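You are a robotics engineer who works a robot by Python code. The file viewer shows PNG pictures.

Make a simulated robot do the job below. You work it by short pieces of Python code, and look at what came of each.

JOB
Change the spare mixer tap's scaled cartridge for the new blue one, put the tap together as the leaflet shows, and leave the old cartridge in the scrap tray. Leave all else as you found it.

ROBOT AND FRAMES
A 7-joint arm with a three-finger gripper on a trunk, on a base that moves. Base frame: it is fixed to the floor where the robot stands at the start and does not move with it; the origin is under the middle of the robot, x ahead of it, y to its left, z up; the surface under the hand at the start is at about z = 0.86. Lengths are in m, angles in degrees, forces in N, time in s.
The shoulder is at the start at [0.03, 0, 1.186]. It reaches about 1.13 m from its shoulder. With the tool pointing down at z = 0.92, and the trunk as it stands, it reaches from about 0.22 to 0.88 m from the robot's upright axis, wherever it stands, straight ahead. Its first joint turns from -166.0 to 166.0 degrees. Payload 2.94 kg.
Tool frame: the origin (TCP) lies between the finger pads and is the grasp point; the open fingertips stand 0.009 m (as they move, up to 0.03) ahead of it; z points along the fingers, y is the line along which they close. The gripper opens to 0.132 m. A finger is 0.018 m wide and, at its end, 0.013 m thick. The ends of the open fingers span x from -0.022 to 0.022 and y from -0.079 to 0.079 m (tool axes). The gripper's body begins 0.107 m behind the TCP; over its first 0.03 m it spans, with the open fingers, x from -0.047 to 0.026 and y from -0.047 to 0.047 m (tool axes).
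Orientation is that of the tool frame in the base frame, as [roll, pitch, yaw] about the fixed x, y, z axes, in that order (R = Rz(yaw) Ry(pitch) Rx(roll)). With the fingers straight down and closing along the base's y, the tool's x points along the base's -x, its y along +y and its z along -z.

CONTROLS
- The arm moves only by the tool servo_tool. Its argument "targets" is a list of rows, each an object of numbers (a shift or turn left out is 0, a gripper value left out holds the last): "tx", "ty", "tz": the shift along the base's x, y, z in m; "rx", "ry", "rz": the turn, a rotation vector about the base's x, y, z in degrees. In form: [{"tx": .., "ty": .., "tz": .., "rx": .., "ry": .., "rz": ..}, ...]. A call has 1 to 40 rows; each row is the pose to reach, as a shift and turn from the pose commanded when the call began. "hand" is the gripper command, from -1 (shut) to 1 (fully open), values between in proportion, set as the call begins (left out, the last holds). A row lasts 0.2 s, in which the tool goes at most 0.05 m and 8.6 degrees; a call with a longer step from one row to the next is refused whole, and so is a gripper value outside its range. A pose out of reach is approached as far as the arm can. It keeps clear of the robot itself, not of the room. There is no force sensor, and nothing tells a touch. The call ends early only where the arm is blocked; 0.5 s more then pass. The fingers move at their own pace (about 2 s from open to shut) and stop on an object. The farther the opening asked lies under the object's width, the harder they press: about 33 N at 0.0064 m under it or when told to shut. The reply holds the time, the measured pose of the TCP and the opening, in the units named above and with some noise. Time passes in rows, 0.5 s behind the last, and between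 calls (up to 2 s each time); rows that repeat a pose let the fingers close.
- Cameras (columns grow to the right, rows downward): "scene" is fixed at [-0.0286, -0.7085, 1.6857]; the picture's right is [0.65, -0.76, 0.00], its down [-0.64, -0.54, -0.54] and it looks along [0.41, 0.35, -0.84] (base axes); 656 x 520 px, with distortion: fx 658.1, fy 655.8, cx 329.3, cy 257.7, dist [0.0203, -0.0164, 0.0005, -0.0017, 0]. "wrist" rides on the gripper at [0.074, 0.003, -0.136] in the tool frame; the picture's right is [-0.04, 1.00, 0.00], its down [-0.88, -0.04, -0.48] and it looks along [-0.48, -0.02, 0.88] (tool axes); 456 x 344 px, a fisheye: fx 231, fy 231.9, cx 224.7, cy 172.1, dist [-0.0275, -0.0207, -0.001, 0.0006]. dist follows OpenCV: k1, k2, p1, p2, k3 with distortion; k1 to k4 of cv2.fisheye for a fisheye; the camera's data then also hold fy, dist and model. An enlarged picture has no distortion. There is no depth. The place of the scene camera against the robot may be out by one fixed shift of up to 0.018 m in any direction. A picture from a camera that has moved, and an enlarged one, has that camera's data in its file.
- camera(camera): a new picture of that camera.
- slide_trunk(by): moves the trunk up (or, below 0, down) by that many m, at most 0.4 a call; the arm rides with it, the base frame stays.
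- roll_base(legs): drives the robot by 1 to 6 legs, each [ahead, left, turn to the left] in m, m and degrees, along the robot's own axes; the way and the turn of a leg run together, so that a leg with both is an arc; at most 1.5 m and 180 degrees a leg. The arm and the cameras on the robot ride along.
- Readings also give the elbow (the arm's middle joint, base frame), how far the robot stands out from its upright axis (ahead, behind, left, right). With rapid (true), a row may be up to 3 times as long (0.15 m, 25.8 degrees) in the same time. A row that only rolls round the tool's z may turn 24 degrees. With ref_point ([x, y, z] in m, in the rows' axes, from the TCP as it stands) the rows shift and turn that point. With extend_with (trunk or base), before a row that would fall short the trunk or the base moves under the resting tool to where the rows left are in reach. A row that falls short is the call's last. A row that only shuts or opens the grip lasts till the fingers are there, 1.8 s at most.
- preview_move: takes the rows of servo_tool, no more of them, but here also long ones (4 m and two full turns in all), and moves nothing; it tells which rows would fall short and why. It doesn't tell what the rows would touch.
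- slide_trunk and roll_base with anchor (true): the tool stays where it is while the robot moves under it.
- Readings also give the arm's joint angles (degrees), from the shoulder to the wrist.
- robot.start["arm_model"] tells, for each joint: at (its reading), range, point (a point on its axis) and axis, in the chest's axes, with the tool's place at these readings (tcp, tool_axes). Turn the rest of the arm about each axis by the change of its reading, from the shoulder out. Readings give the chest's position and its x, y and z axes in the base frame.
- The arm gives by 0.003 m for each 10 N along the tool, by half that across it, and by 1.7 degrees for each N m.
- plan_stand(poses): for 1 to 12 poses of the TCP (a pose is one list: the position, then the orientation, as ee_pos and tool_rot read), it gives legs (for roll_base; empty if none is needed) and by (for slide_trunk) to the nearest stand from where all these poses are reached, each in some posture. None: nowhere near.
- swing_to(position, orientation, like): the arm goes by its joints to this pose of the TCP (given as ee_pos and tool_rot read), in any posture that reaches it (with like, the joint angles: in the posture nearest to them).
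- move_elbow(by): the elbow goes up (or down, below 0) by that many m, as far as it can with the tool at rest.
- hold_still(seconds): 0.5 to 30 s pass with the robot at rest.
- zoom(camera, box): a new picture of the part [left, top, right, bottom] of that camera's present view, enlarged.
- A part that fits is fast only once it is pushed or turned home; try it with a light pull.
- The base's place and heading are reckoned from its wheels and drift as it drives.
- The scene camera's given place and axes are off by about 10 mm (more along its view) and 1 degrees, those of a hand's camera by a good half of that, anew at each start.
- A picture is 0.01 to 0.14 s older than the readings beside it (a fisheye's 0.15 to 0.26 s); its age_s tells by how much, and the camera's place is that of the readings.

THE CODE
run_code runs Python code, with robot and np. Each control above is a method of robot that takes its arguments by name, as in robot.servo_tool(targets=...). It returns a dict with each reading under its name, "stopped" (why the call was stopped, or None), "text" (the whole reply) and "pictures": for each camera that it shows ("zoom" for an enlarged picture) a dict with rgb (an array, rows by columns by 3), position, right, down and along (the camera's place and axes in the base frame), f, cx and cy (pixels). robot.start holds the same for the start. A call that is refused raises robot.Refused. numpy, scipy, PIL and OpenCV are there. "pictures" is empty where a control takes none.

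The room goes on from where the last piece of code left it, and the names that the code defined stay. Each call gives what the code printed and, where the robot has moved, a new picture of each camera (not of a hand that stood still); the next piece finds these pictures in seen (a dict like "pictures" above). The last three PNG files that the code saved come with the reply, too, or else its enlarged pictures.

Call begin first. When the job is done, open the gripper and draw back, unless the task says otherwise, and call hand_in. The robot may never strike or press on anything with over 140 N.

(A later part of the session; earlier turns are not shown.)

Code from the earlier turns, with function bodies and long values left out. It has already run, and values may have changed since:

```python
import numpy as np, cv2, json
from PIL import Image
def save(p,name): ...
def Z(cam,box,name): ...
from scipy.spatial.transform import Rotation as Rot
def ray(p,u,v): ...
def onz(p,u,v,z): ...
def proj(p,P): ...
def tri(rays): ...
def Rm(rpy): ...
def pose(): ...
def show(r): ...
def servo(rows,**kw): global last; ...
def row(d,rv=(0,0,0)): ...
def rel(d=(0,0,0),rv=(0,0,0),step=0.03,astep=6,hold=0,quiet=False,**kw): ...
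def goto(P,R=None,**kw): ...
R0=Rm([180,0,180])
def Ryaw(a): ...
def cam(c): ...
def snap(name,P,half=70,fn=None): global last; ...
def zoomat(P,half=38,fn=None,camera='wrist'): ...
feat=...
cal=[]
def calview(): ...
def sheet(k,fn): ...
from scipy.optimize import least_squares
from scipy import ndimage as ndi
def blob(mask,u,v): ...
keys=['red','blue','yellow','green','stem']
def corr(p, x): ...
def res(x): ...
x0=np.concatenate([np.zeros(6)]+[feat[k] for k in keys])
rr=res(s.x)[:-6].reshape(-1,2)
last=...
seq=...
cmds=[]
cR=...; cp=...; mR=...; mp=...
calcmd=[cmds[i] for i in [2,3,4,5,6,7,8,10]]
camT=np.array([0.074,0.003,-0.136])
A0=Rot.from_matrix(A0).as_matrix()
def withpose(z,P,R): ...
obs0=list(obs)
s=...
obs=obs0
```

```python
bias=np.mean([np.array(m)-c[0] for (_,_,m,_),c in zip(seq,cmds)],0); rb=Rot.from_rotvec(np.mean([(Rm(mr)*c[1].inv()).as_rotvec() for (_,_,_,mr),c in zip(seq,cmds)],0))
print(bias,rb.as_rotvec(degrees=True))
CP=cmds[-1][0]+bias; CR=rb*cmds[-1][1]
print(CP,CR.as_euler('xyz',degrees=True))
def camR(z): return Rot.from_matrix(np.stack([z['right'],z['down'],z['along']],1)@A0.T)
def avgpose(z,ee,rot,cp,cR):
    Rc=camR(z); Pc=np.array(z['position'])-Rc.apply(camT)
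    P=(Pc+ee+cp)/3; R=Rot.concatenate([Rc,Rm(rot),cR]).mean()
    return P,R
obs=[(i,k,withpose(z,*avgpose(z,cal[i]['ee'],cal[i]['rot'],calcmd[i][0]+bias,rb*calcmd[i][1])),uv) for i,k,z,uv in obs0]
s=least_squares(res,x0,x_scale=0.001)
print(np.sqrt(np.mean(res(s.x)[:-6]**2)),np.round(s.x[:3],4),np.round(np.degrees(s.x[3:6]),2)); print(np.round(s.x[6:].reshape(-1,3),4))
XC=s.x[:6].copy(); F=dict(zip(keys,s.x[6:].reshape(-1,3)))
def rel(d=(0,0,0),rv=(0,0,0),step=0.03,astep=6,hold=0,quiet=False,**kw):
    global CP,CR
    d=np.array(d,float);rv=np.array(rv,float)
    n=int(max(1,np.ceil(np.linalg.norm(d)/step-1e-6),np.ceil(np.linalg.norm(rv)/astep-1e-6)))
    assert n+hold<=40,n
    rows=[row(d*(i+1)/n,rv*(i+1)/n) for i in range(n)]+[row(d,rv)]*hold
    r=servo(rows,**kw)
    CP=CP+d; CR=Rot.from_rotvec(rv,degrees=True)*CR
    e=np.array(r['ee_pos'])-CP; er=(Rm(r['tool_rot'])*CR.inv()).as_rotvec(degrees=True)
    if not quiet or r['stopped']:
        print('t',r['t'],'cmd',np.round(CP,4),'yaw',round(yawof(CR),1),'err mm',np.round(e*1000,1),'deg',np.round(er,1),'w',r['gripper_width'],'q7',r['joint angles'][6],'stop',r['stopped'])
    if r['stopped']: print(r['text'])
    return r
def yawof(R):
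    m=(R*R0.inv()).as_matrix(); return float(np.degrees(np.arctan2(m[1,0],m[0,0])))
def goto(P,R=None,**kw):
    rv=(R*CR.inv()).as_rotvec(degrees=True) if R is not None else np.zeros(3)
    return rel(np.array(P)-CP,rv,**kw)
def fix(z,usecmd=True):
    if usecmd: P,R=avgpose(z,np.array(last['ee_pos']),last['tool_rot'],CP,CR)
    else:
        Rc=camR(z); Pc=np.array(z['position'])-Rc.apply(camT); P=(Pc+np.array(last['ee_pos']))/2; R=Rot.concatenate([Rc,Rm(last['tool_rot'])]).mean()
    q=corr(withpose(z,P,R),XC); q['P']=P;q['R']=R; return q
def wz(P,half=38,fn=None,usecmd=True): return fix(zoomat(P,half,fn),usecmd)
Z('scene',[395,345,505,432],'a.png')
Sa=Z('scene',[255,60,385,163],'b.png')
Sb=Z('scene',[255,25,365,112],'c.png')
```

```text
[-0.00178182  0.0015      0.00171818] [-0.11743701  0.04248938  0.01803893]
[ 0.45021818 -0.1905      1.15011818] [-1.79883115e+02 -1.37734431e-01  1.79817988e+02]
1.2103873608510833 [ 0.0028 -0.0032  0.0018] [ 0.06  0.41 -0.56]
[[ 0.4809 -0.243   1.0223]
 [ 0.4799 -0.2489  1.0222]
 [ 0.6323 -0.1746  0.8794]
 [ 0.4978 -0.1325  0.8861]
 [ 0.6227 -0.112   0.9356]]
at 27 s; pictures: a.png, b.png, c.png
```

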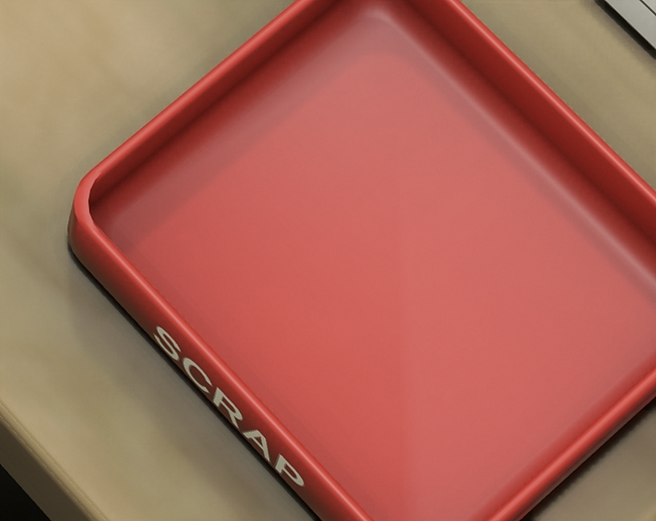

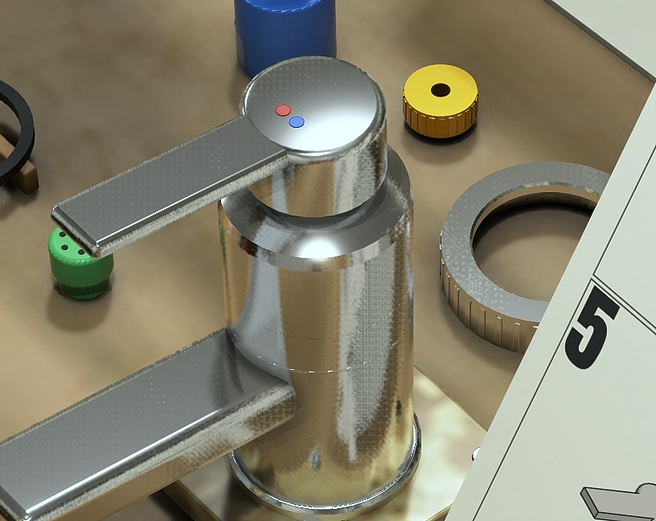

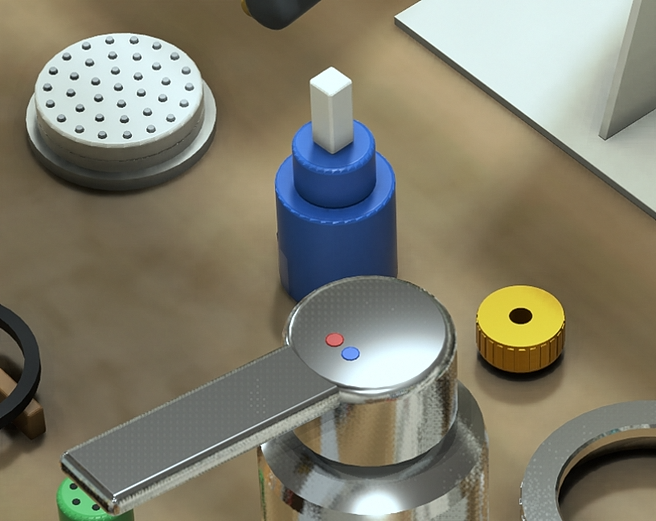

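```python
sobs=[(Sa,'red',(283.5,110.5)),(Sa,'blue',(296.5,122)),(Sa,'yellow',(440,90)),(Sb,'red',(334.5,340)),(Sb,'blue',(350.5,353.5)),(Sb,'yellow',(520.5,316)),(Sb,'stem',(331,80.5)),(Sa,'green',(77,238))]
def sres(x):
    o=[]
    for z,k,uv in sobs: o+=list((proj(corr(z,x),F[k])[0]-uv)*(0.3 if k=='green' else 1))
    return np.array(o+list(x[:3]/0.012*2)+list(x[3:]/0.015*2))
ss=least_squares(sres,np.zeros(6),x_scale=0.001); XS=ss.x; print(np.round(XS,4),np.round(sres(XS),1))
def sz(P,half=55,fn=None):
    p=cam('scene'); u,v=proj(corr(p,XS),P)[0]
    h2=half*520/656
    box=[int(max(0,u-half)),int(max(0,v-h2)),int(min(656,u+half)),int(min(520,v+h2))]
    z=corr(robot.zoom(camera='scene',box=box)['pictures']['zoom'],XS)
    if fn: save(z,fn)
    return z
def circ(c,r,n=72):
    a=np.linspace(0,2*np.pi,n); return np.array(c)+np.stack([r*np.cos(a),r*np.sin(a),0*a],1)
def overlay(z,curves,fn=None,scale=1.5,dots=True):
    im=cv2.resize(z['rgb'],None,fx=scale,fy=scale,interpolation=cv2.INTER_CUBIC).copy()
    cols=[(255,0,0),(0,255,0),(0,200,255),(255,0,255),(255,255,0),(255,128,0)]
    for i,c in enumerate(curves):
        uv=(proj(z,c)+0.5)*scale-0.5
        if dots:
            for q in uv: cv2.circle(im,(int(round(q[0]*16)),int(round(q[1]*16))),16,cols[i%6],-1,cv2.LINE_AA,4)
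        else: cv2.polylines(im,[np.round(uv*16).astype(np.int32)],False,cols[i%6],1,cv2.LINE_AA,4)
    if fn: Image.fromarray(im).save(fn)
    return im
def fitcirc(z,pts,h):
    P=np.array([onz(z,u,v,h)[:2] for u,v in pts])
    A=np.c_[2*P,np.ones(len(P))];b=(P**2).sum(1);c=np.linalg.lstsq(A,b,rcond=None)[0]
    r=np.sqrt(c[2]+c[0]**2+c[1]**2); return np.round([c[0],c[1],r],4),np.round((np.linalg.norm(P-c[:2],axis=1)-r)*1000,1)
SA=corr(Sa,XS);SB=corr(Sb,XS)
print('hub',fitcirc(SA,[(245,103),(262,72),(312,57),(360,70),(380,105),(362,139),(315,152)],1.022))
wv=wz(F['red'],38,'a.png')
print('hub w',fitcirc(wv,[(145,262),(160,215),(230,193),(290,212),(315,265),(295,320),(228,345),(165,318)],1.022))
print('lever tip',onz(SA,54,210,1.021),onz(SA,98,250,1.021),onz(SA,243,118,1.021),onz(SA,285,153,1.021))
T=np.array([0.4885,-0.2473])
overlay(SA,[circ([*T,1.022],.0185),circ([*T,1.0],.0185),circ([*T,0.99],.0275),circ([*T,0.96],.0275),circ([*T,0.88],.03)],'b.png')
```

```text
[ 0.0095  0.005  -0.0007 -0.0203 -0.0094 -0.0054] [-0.1 -0.3  0.4  0.1  0.4  0.4  0.2 -0.3  0.1  0.2 -0.3  0.2 -0.7 -0.3
  0.  -0.1  1.6  0.8 -0.1 -2.7 -1.3 -0.7]
hub (array([ 0.4882, -0.2475,  0.0189]), array([-0. ,  0.3, -0.2, -0.1, -0.1,  0.5, -0.4]))
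hub w (array([ 0.4848, -0.2412,  0.0188]), array([-0.3,  0.1, -0.9,  0.9,  0.1, -0.5, -0.2,  0.7]))
lever tip [ 0.41258653 -0.21983806  1.021     ] [ 0.40957499 -0.23920001  1.021     ] [ 0.47233907 -0.23561283  1.021     ] [ 0.46981859 -0.25352087  1.021     ]
at 27 s; pictures: a.png, b.png
```

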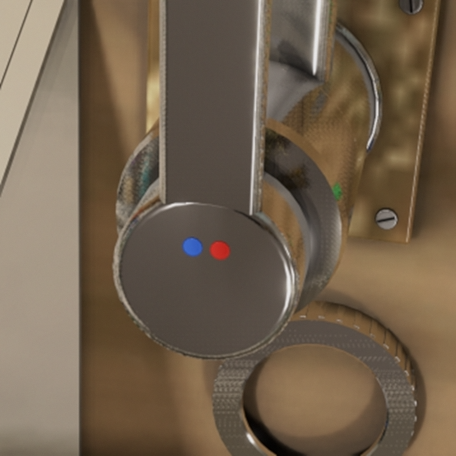

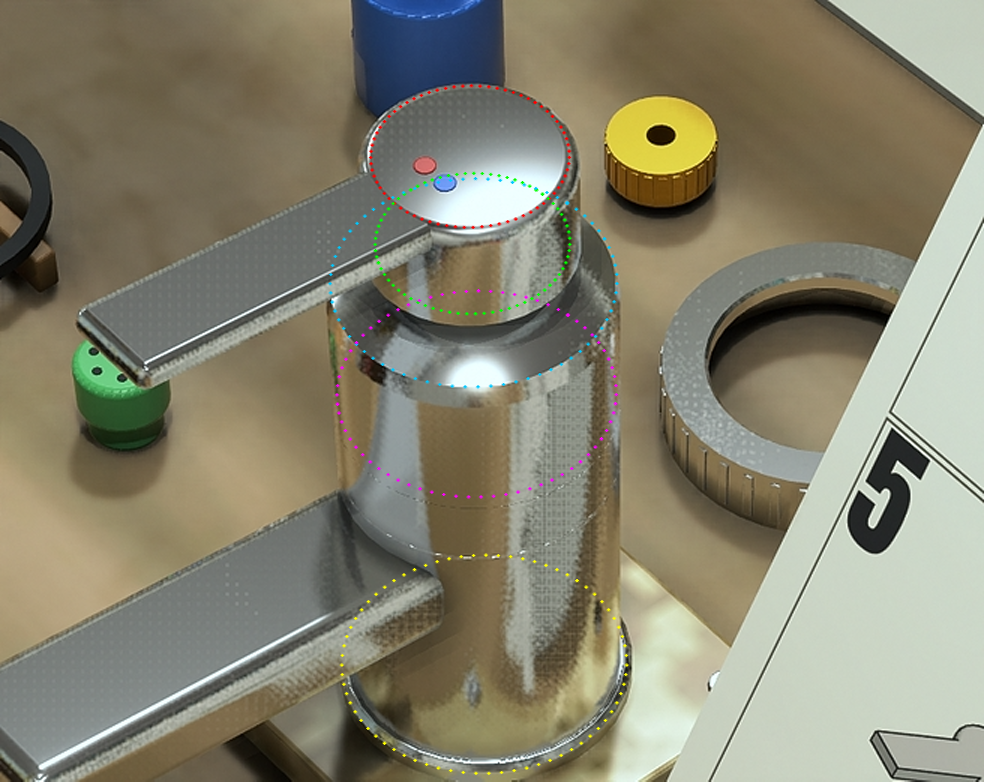

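```python
goto([0.34,-0.25,1.15],R0); goto([0.32,-0.40,1.05],R0,hold=1)
def grip(w=None,hand=None,n=1):
    if hand is None: hand=2*w/0.132-1
    r=servo([row((0,0,0))]*n,hand=float(hand)); print('t',r['t'],'hand',round(hand,3),'w',r['gripper_width'],'err',np.round((np.array(r['ee_pos'])-CP)*1000,1),'deg',np.round((Rm(r['tool_rot'])*CR.inv()).as_rotvec(degrees=True),1),r['stopped']); return r
G={}
def tcpaxes(): return [np.array([CP+CR.apply(v*t) for t in np.arange(0,0.0401,0.01)]) for v in np.eye(3)]
for w,fn in [(0.075,'a.png'),(0.04,'b.png'),(0.0,'c.png')]:
    grip(w,n=2)
    z=sz(CP+[0,0,0.03],100); wv=fix(cam('wrist')); G[w]=(z,wv)
    a=overlay(z,tcpaxes(),scale=1); b=overlay(wv,tcpaxes(),scale=520/344)
    h=min(a.shape[0],b.shape[0]); Image.fromarray(np.hstack([a[:h],b[:h]])).save(fn)
```

```text
t 28.3 cmd [ 0.34 -0.25  1.15] yaw 0.0 err mm [ 1.9  0.3 -0.5] deg [-0.1  0.  -0.1] w 0.132 q7 -39.0 stop None
t 30.4 cmd [ 0.32 -0.4   1.05] yaw -0.0 err mm [-0.6 -1.7  0.1] deg [-0.1  0.  -0.1] w 0.132 q7 -54.3 stop None
t 32.3 hand 0.136 w 0.0756 err [-0.9 -0.9  0.1] deg [ 0.1  0.2 -0.1] None
t 33.5 hand -0.394 w 0.0403 err [-0.8 -0.5  0.5] deg [-0.2 -0.1 -0.1] None
t 34.9 hand -1.0 w 0.0 err [-1.5  0.5  0.9] deg [-0.2  0.  -0.1] None
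at 35 s; pictures: scene, wrist, a.png, b.png, c.png
```

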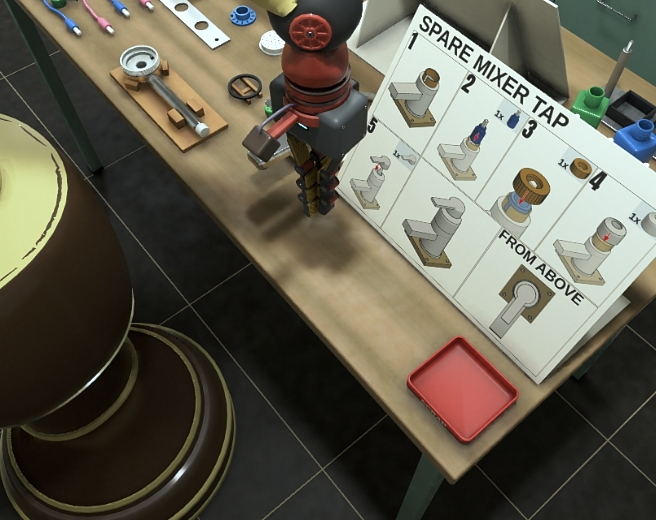

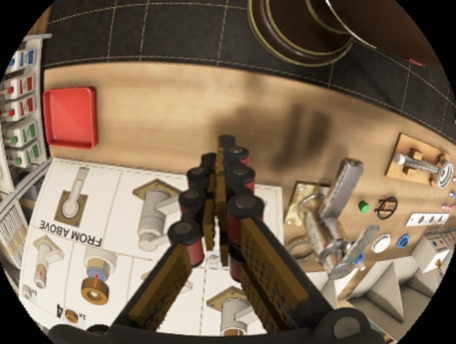

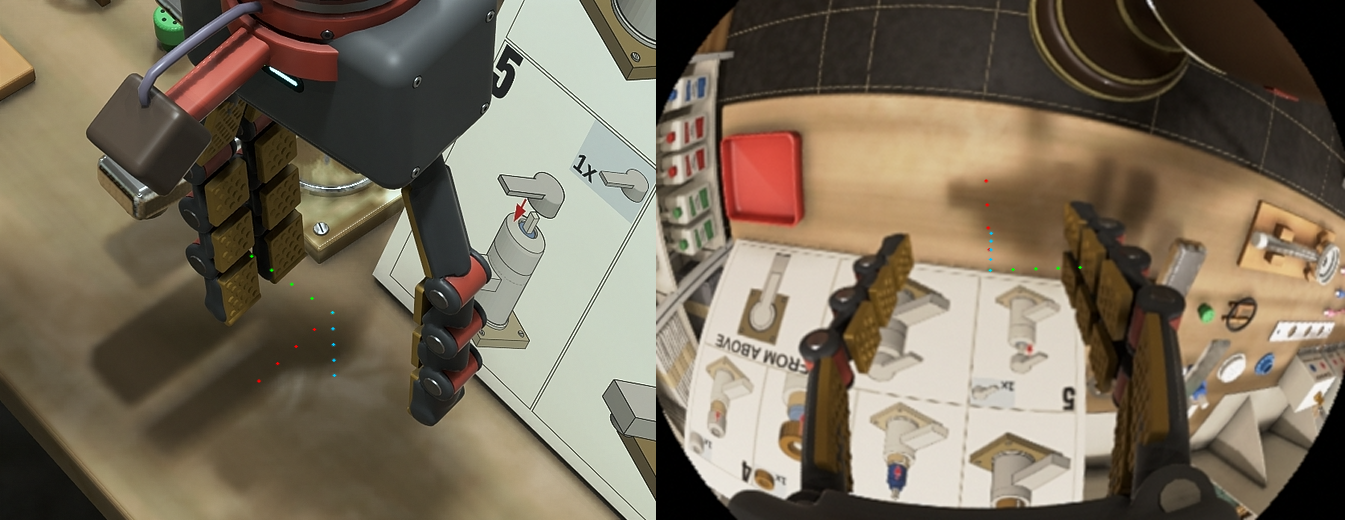

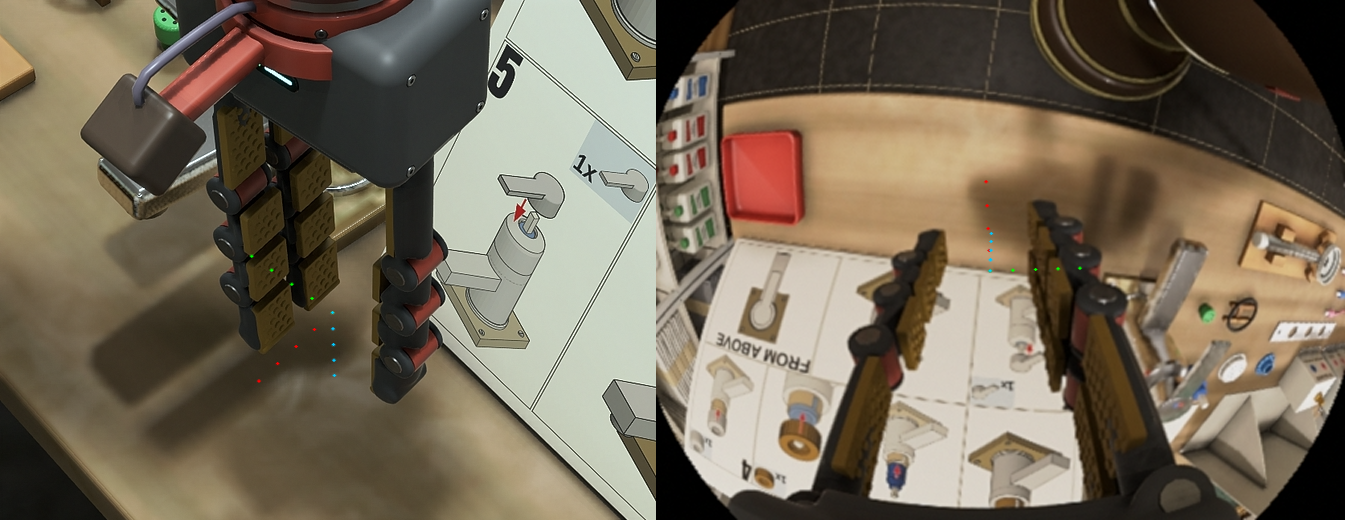

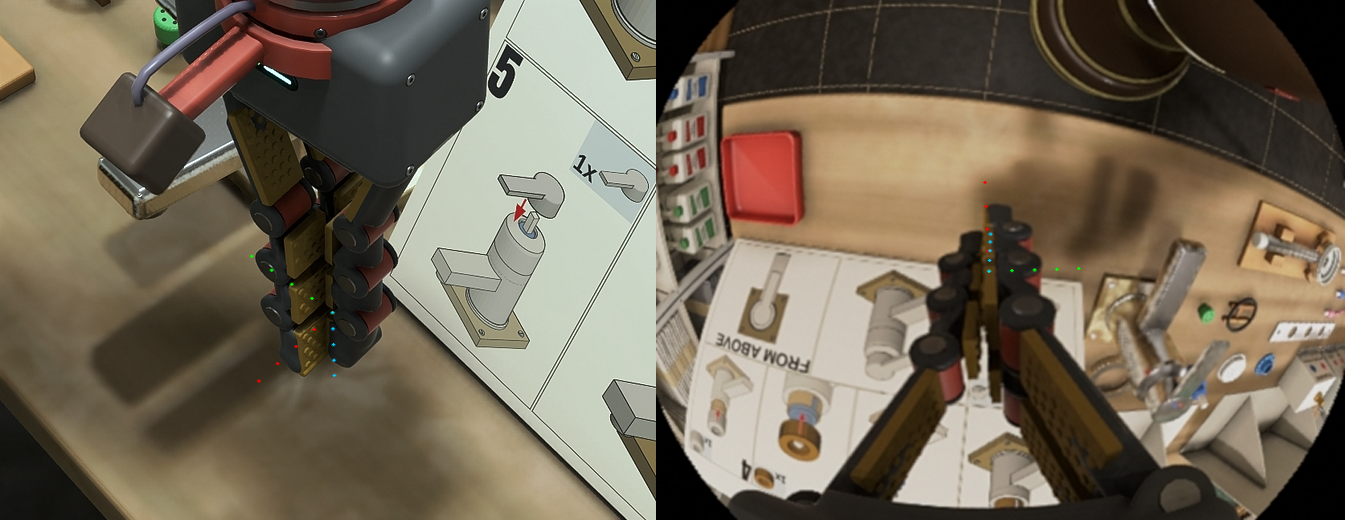

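```python
z=G[0.04][0]
def totool(P): return CR.inv().apply(np.array(P)-CP)
def onplane(p,u,v,P0,n):
    o,d=ray(p,u,v); return o+d*np.dot(np.array(P0)-o,n)/np.dot(d,n)
for uv in [(262,352),(293,328),(257,315),(309,308),(338,286)]:
    print(uv,np.round(totool(onplane(z,*uv,CP+[0,0.02,0],[0,1,0])),4))
grip(0.08)
goto([0.36,-0.28,1.16],R0,quiet=True)
goto([0.55,-0.26,1.16],Ryaw(-11),hold=2)
wa=wz([0.47,-0.244,1.0],62,'a.png')
def rect(c,yaw,x0,x1,hw,n=15):
    R=Rot.from_euler('z',yaw,degrees=True); t=np.linspace(0,1,n)[:,None]
    cs=[np.array(v) for v in [(-x0,-hw,0),(-x1,-hw,0),(-x1,hw,0),(-x0,hw,0)]]
    return np.array(c)+R.apply(np.vstack([cs[i]*(1-t)+cs[(i+1)%4]*t for i in range(4)]))
overlay(wa,[circ([*T,1.0205],.020),circ([*T,0.987],.0285),rect([*T,1.02],-11,0.02,0.08,0.01)],'a.png',scale=2)
goto([T[0],T[1],1.09],Ryaw(-11),hold=2)
wb=wz([0.475,-0.244,1.01],70)
overlay(wb,[circ([*T,1.0205],.020),circ([*T,0.987],.0285),rect([*T,1.02],-11,0.02,0.08,0.01)],'b.png',scale=2)
```

```text
(262, 352) [0.0177 0.02   0.0245]
(293, 328) [0.0003 0.02   0.0273]
(257, 315) [0.0187 0.02   0.0002]
(309, 308) [-0.0089  0.02    0.0241]
(338, 286) [-0.0256  0.02    0.027 ]
t 36.5 hand 0.212 w 0.0797 err [ 0.5  0.  -1.4] deg [ 0.1  0.2 -0.2] None
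t 40.6 cmd [ 0.55 -0.26  1.16] yaw -11.0 err mm [ 1.   1.4 -1.1] deg [-0.1  0.  -0. ] w 0.0797 q7 -15.7 stop None
t 42.0 cmd [ 0.4885 -0.2473  1.09  ] yaw -11.0 err mm [ 1.1  0.2 -1. ] deg [-0.  -0.1 -0. ] w 0.0797 q7 -17.5 stop None
at 42 s; pictures: scene, wrist, a.png, b.png
```

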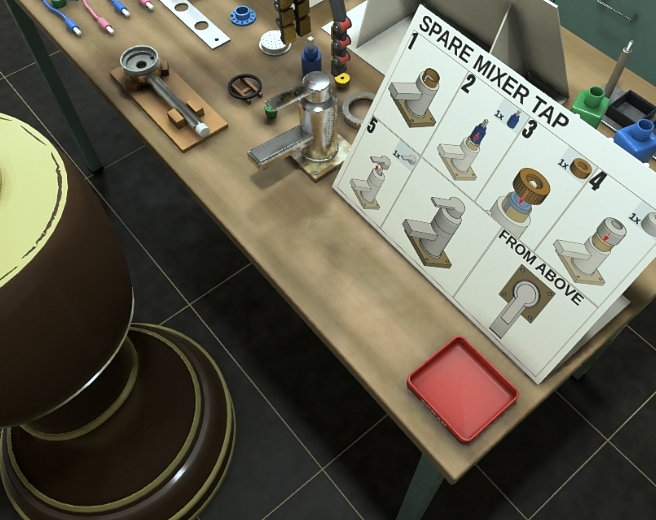

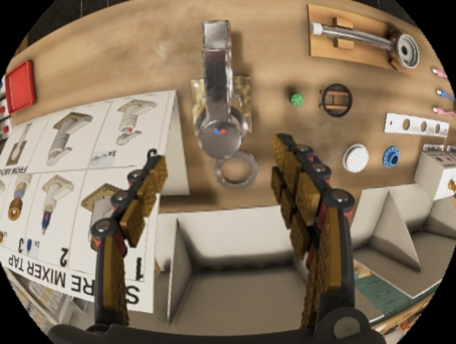

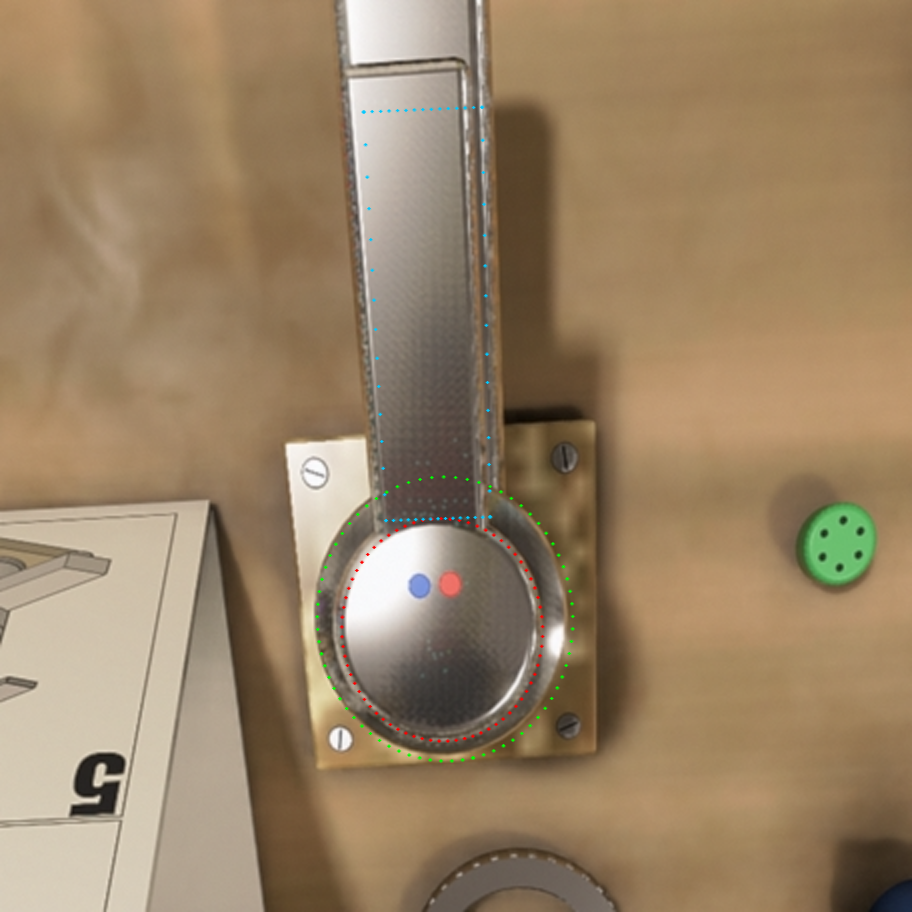

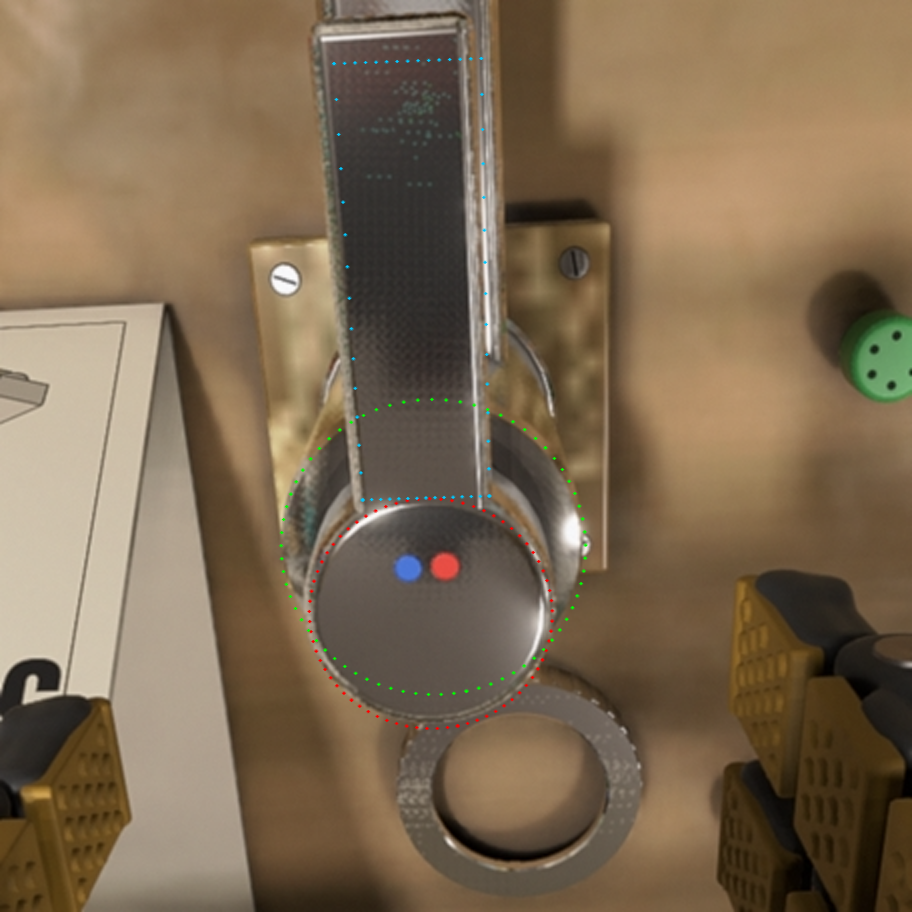

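```python
def u2(u,v,s=2): return ((u+0.5)/s-0.5,(v+0.5)/s-0.5)
for h in (0.876,0.880):
    sc=np.array([onz(wa,*u2(*p),h) for p in [(315,472),(564,457),(568,726),(340,739)]])
    print(np.round(sc,4),sc.mean(0))
    dv=(sc[3]-sc[0])+(sc[2]-sc[1]); dw=(sc[1]-sc[0])+(sc[2]-sc[3]); print(np.degrees(np.arctan2(dv[1],dv[0])),np.degrees(np.arctan2(dw[1],dw[0]))-90,np.linalg.norm(dv)/2,np.linalg.norm(dw)/2)
print(tri([ray(wa,*u2(315,472)),ray(wb,*u2(285,279))]),tri([ray(wa,*u2(564,457)),ray(wb,*u2(574,262))]))
print('red',tri([ray(wa,*u2(450,584)),ray(wb,*u2(445,566))]),'blue',tri([ray(wa,*u2(419,586)),ray(wb,*u2(408,568))]))
print('tipL',tri([ray(wa,*u2(348,72)),ray(wb,*u2(320,35))]),'tipR',tri([ray(wa,*u2(462,66)),ray(wb,*u2(462,27))]))
T=np.array([0.4885,-0.2478]); YAW=-10
goto([T[0],T[1],1.05],Ryaw(YAW),step=0.015)
goto([T[0],T[1],1.028],Ryaw(YAW),step=0.008,hold=1)
z=sz([*T,1.0],55,'a.png'); wv=wz([*T,1.01],90,'b.png')
```

```text
[[ 0.4456 -0.2776  0.876 ]
 [ 0.4579 -0.2067  0.876 ]
 [ 0.5292 -0.2188  0.876 ]
 [ 0.517  -0.29    0.876 ]] [ 0.48743993 -0.24829386  0.876     ]
-9.769229438282348 -9.758916912883777 0.0723971413045225 0.07209409500895549
[[ 0.4459 -0.2772  0.88  ]
 [ 0.4581 -0.207   0.88  ]
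 [ 0.5287 -0.219   0.88  ]
 [ 0.5166 -0.2896  0.88  ]] [ 0.48733626 -0.24820672  0.88      ]
-9.769229438282364 -9.758916912883763 0.07170121063112979 0.0714010774231343
(array([ 0.44563325, -0.27733996,  0.87411797]), [0.0004503641453100071, 0.0004503641453099433]) (array([ 0.45786402, -0.20595657,  0.87407725]), [0.0005992931361864638, 0.0005992931361864577])
red (array([ 0.48037957, -0.24334905,  1.02011091]), [0.0003684421434703848, 0.0003684421434704305]) blue (array([ 0.47939506, -0.24932354,  1.02001062]), [0.0004172075357267524, 0.00041720753572676824])
tipL (array([ 0.40475908, -0.24255612,  1.02738937]), [0.00038374566594473784, 0.0003837456659447759]) tipR (array([ 0.40799735, -0.22435417,  1.02711178]), [0.0003306438276192351, 0.00033064382761922097])
t 43.0 cmd [ 0.4885 -0.2478  1.05  ] yaw -10.0 err mm [0.4 0.6 0.1] deg [0.  0.1 0. ] w 0.0797 q7 -18.6 stop None
t 44.0 cmd [ 0.4885 -0.2478  1.028 ] yaw -10.0 err mm [0.3 0.  0.6] deg [0.  0.1 0. ] w 0.0797 q7 -18.6 stop None
at 44 s; pictures: scene, wrist, a.png, b.png
```

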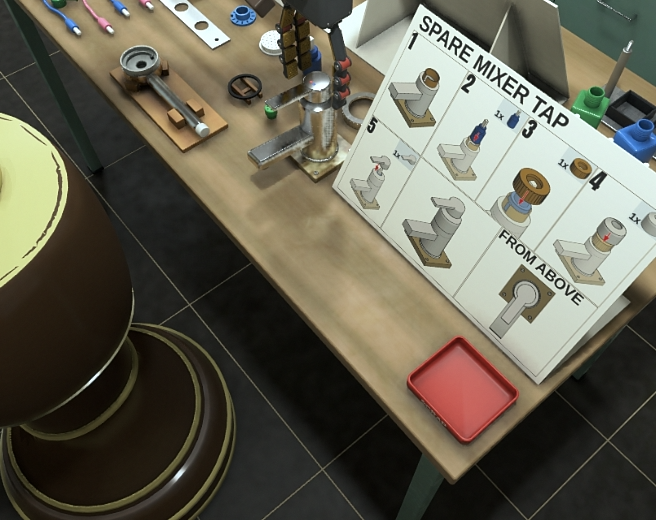

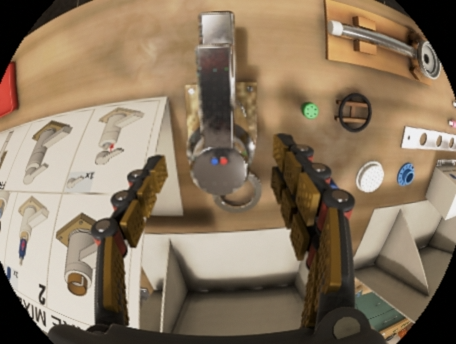

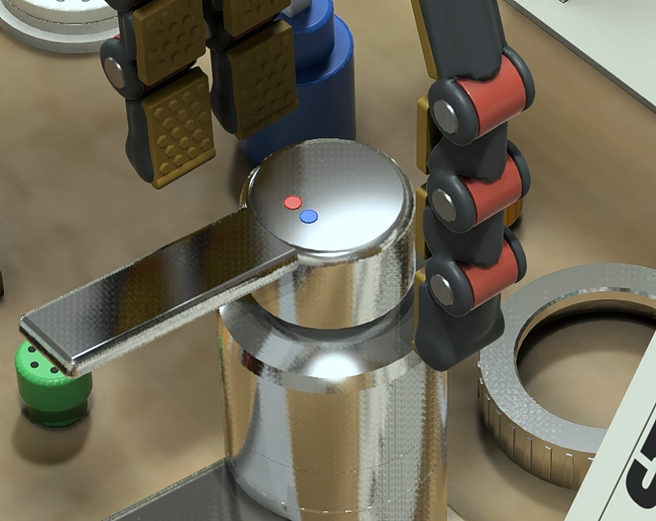

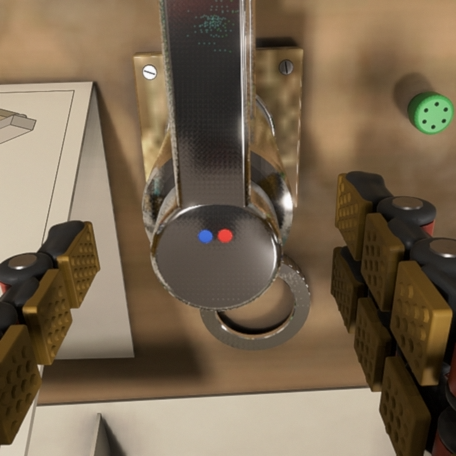

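```python
T=np.array([0.4878,-0.2480]); YAW=-9.8
goto([T[0],T[1],1.028],Ryaw(YAW))
grip(0.05); grip(hand=-1,n=3)
LEV0=(CP.copy(),CR)
REFBOX=[270,50,380,137]
def ref(fn=None,box=None):
    z=corr(robot.zoom(camera='scene',box=box or REFBOX)['pictures']['zoom'],XS)
    if fn: save(z,fn)
    return z
def wref(fn=None,box=[160,100,290,230]):
    z=fix(robot.zoom(camera='wrist',box=box)['pictures']['zoom'])
    if fn: save(z,fn)
    return z
levS0=ref('a.png'); levW0=wref()
for i in range(3): rel([0,0,0.003])
levS1=ref('b.png'); levW1=wref(); Image.fromarray(np.hstack([levW0['rgb'],levW1['rgb']])).save('c.png')
```

```text
t 44.5 cmd [ 0.4878 -0.248   1.028 ] yaw -9.8 err mm [-1.1 -0.2 -0.8] deg [ 0.   0.1 -0.2] w 0.0797 q7 -18.7 stop None
t 45.5 hand -0.242 w 0.0495 err [-0.7 -0.4 -0.4] deg [ 0.   0.1 -0.2] None
t 47.1 hand -1 w 0.041 err [-0.1  0.9  0.5] deg [-0.2 -0.1 -0.3] None
t 47.5 cmd [ 0.4878 -0.248   1.031 ] yaw -9.8 err mm [-0.1  0.9 -2.5] deg [-0.2 -0.1 -0.3] w 0.041 q7 -18.4 stop None
t 48.0 cmd [ 0.4878 -0.248   1.034 ] yaw -9.8 err mm [0.6 1.7 0.4] deg [-0.2 -0.2 -0.2] w 0.041 q7 -18.6 stop None
t 48.7 cmd [ 0.4878 -0.248   1.037 ] yaw -9.8 err mm [-0.4  1.1 -0.1] deg [-0.  -0.1 -0.2] w 0.0416 q7 -18.5 stop None
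at 49 s; pictures: scene, wrist, a.png, b.png, c.png
```

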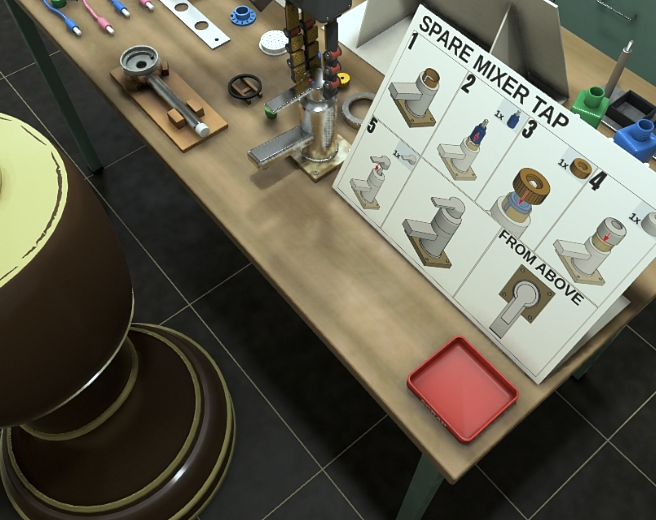

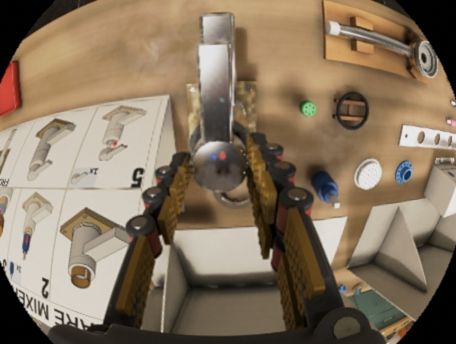

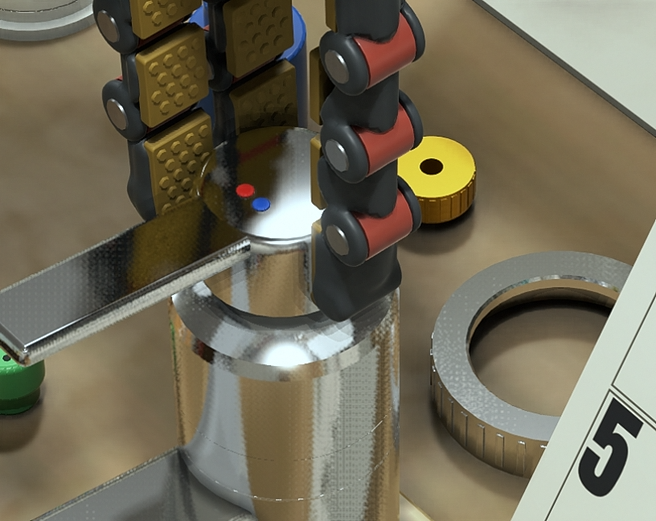

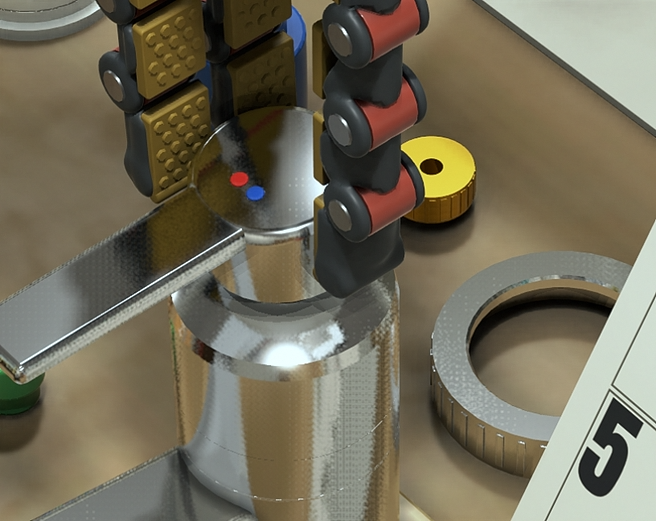

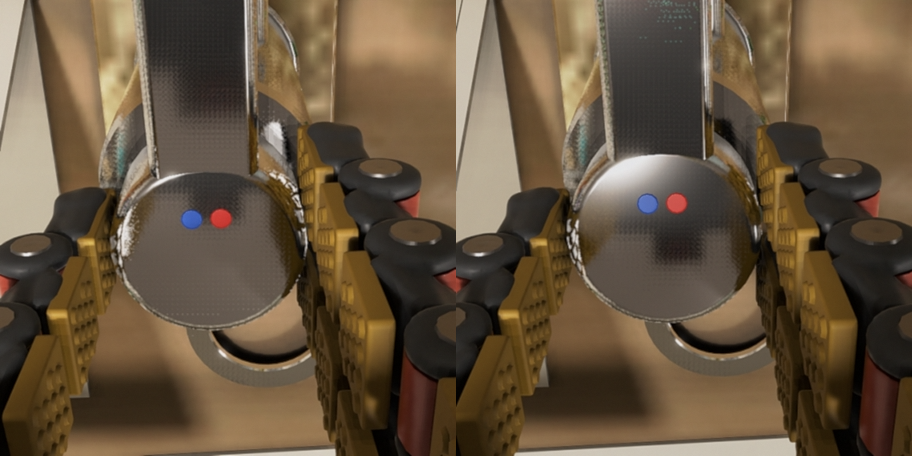

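```python
def dots(z,near=None):
    im=z['rgb'].astype(float);R_,G_,B_=im[...,0],im[...,1],im[...,2]
    u,v=near
    r=blob((R_-G_>60)&(R_-B_>60)&(abs(G_-B_)<35),u,v); b=blob((B_-R_>30)&(B_>120),*r[1])
    return r[1],b[1]
for S,W,ns,nw in [(levS0,levW0,(245,190),(221,218)),(levS1,levW1,(239,179),(221,203))]:
    ds=dots(S,ns);dw=dots(W,nw);print(ds,dw)
    for k in range(2): print(tri([ray(S,*ds[k]),ray(W,*dw[k])]))
s2=sz([0.46,-0.243,1.01],55,'a.png'); w2=wz([0.45,-0.243,1.02],90,'b.png')
```

```text
(array([244.77272727, 190.        ]), array([261.02222222, 203.68333333])) (array([220.48433048, 218.07977208]), array([190.98089172, 219.21656051]))
(array([ 0.47967208, -0.24332344,  1.02287032]), [0.0006869477089202373, 0.0006869477089200337])
(array([ 0.47873014, -0.24924476,  1.0228926 ]), [0.0007165803176990468, 0.0007165803176992366])
(array([238.69124424, 178.78801843]), array([254.93939394, 192.65151515])) (array([220.13043478, 202.72173913]), array([190.87116564, 203.39570552]))
(array([ 0.47788812, -0.24312544,  1.02754473]), [0.0007201743484052619, 0.0007201743484053311])
(array([ 0.47685467, -0.24907854,  1.02758701]), [0.0007766349992262658, 0.0007766349992263068])
at 49 s; pictures: a.png, b.png
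```

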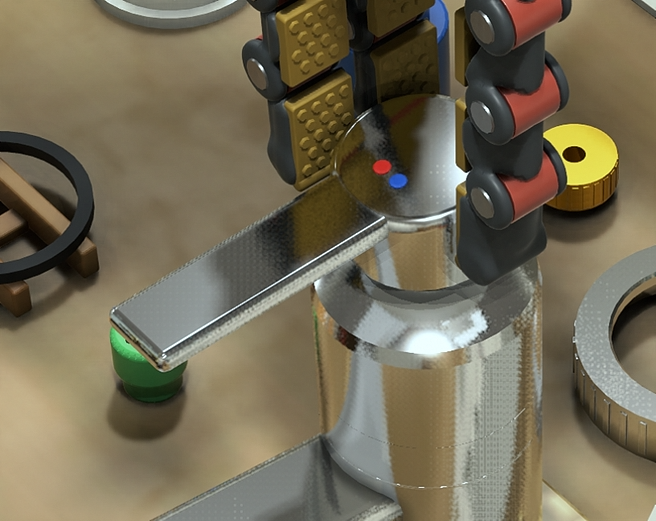

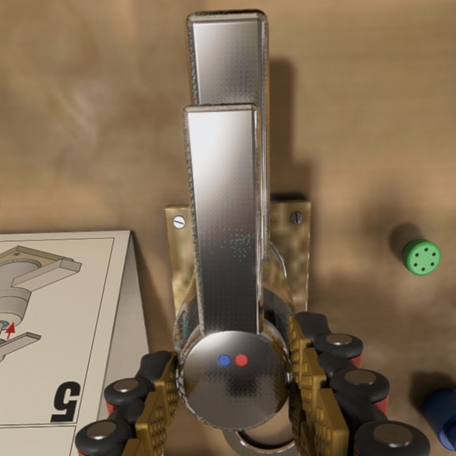

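```python
print('tipR',tri([ray(s2,115,314),ray(w2,253,109)]),'tipL',tri([ray(s2,161,358),ray(w2,191,110)]))
last=robot.hold_still(seconds=2); print(last['ee_pos'],last['gripper_width'])
s3=sz([0.46,-0.243,1.01],55,'a.png'); w3=wz([0.45,-0.243,1.02],90,'b.png')
print(dots(s2,(382,167)),dots(s3,(382,167)))
```

```text
tipR (array([ 0.40592727, -0.22487708,  1.02374398]), [0.0007105059922391054, 0.0007105059922391241]) tipL (array([ 0.40288213, -0.24185394,  1.02327345]), [0.000977665425357213, 0.0009776654253572004])
[0.4874, -0.2468, 1.0367] 0.0412
(array([381.45454545, 166.63181818]), array([397.51724138, 180.5320197 ])) (array([381., 167.]), array([397.25     , 180.7745098]))
at 51 s; pictures: scene, wrist, a.png, b.png
```

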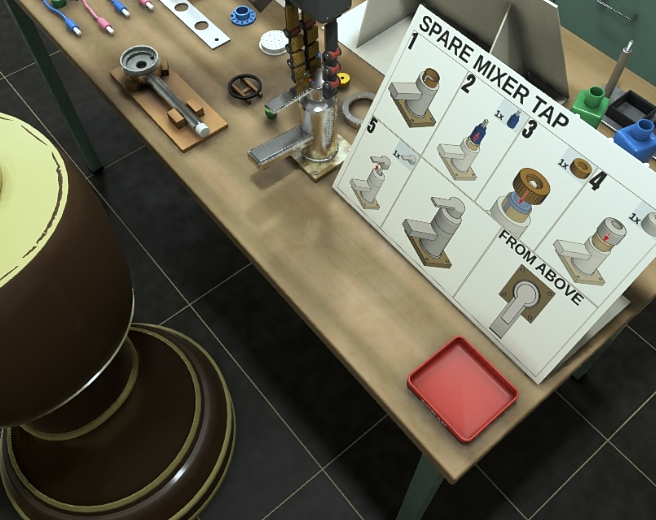

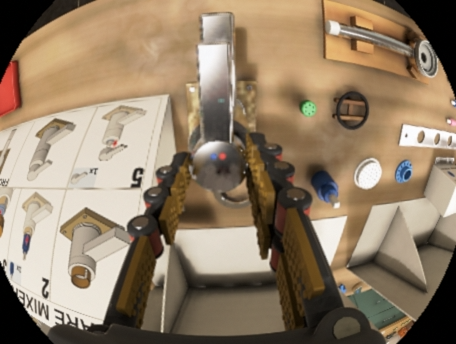

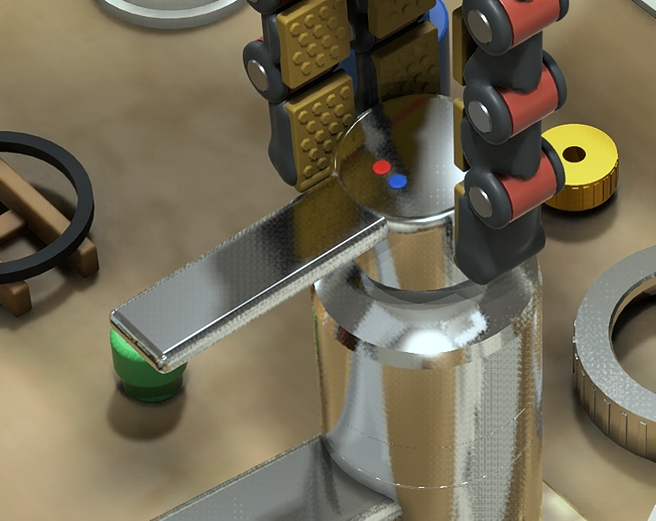

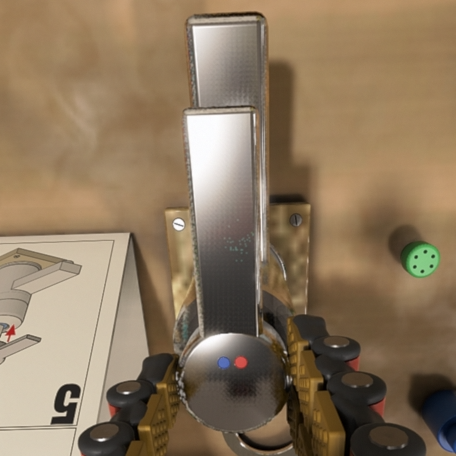

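```python
rel([0,0,0.004],step=0.002,hold=2)
s4=sz([0.46,-0.243,1.01],55,'a.png'); w4=wz([0.45,-0.243,1.02],90)
levW2=wref(); Image.fromarray(np.hstack([levW1['rgb'],levW2['rgb']])).save('c.png')
print(dots(levW1,(221,203)),dots(levW2,(221,203)))
```

```text
t 51.7 cmd [ 0.4878 -0.248   1.041 ] yaw -9.8 err mm [ 0.  1. -1.] deg [-0.1 -0.3 -0.2] w 0.0412 q7 -18.7 stop None
(array([220.13043478, 202.72173913]), array([190.87116564, 203.39570552])) (array([219.4674221, 202.2266289]), array([190.16071429, 203.17559524]))
at 52 s; pictures: scene, wrist, a.png, c.png
```

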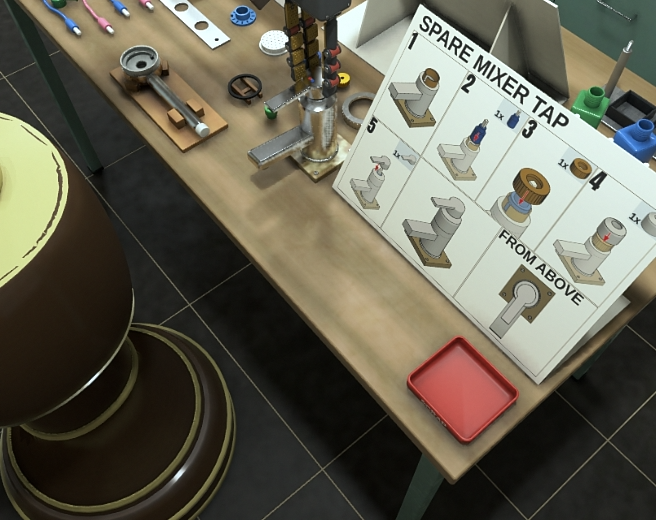

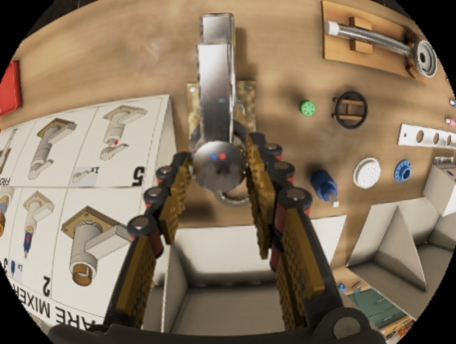

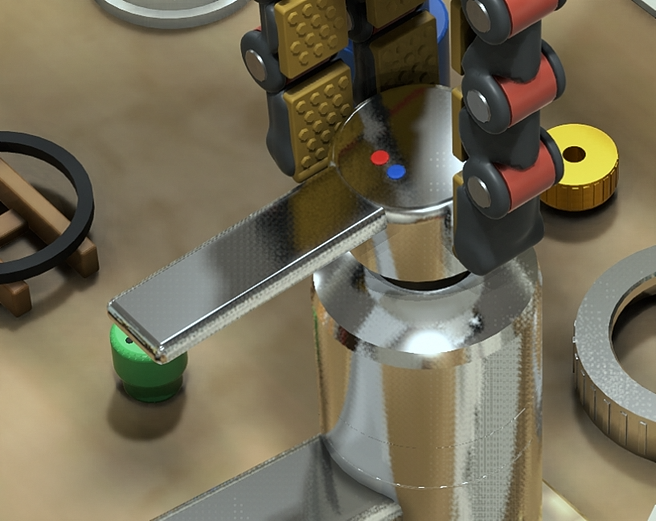

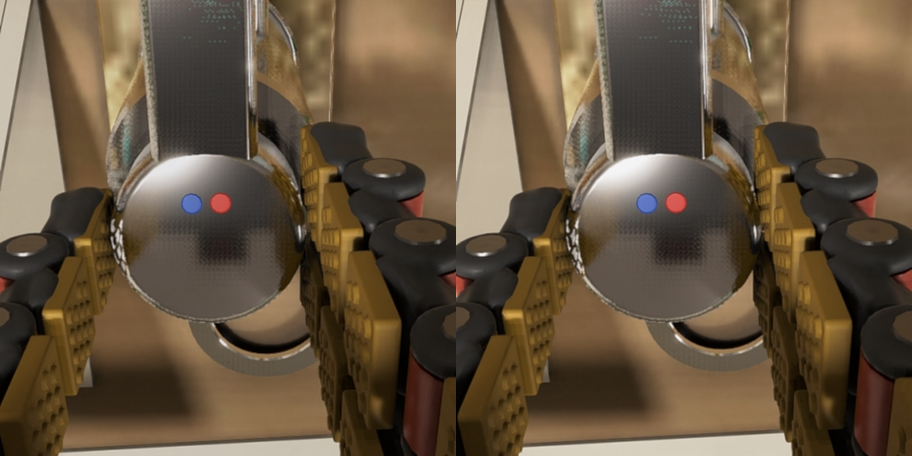

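```python
rel([0,0,0.012],step=0.002,hold=1)
levW3=wref(); print(dots(levW3,(221,203))); ref('a.png')
rel([0,0,0.03],step=0.005,hold=1)
levW4=wref(); print(dots(levW4,(221,203))); s5=ref('b.png',[265,35,375,122])
Image.fromarray(np.hstack([levW3['rgb'],levW4['rgb']])).save('c.png')
```

```text
t 53.2 cmd [ 0.4878 -0.248   1.053 ] yaw -9.8 err mm [1.1 1.4 0.4] deg [-0.2 -0.1 -0. ] w 0.0412 q7 -18.5 stop None
(array([219.40114613, 202.23209169]), array([190.10126582, 203.00316456]))
t 54.8 cmd [ 0.4878 -0.248   1.083 ] yaw -9.8 err mm [-0.3 -0.2 -0.3] deg [-0.2 -0.1 -0.1] w 0.0412 q7 -18.6 stop None
(array([219.43785311, 202.22033898]), array([190.07055215, 203.04907975]))
at 55 s; pictures: scene, wrist, a.png, b.png, c.png
```

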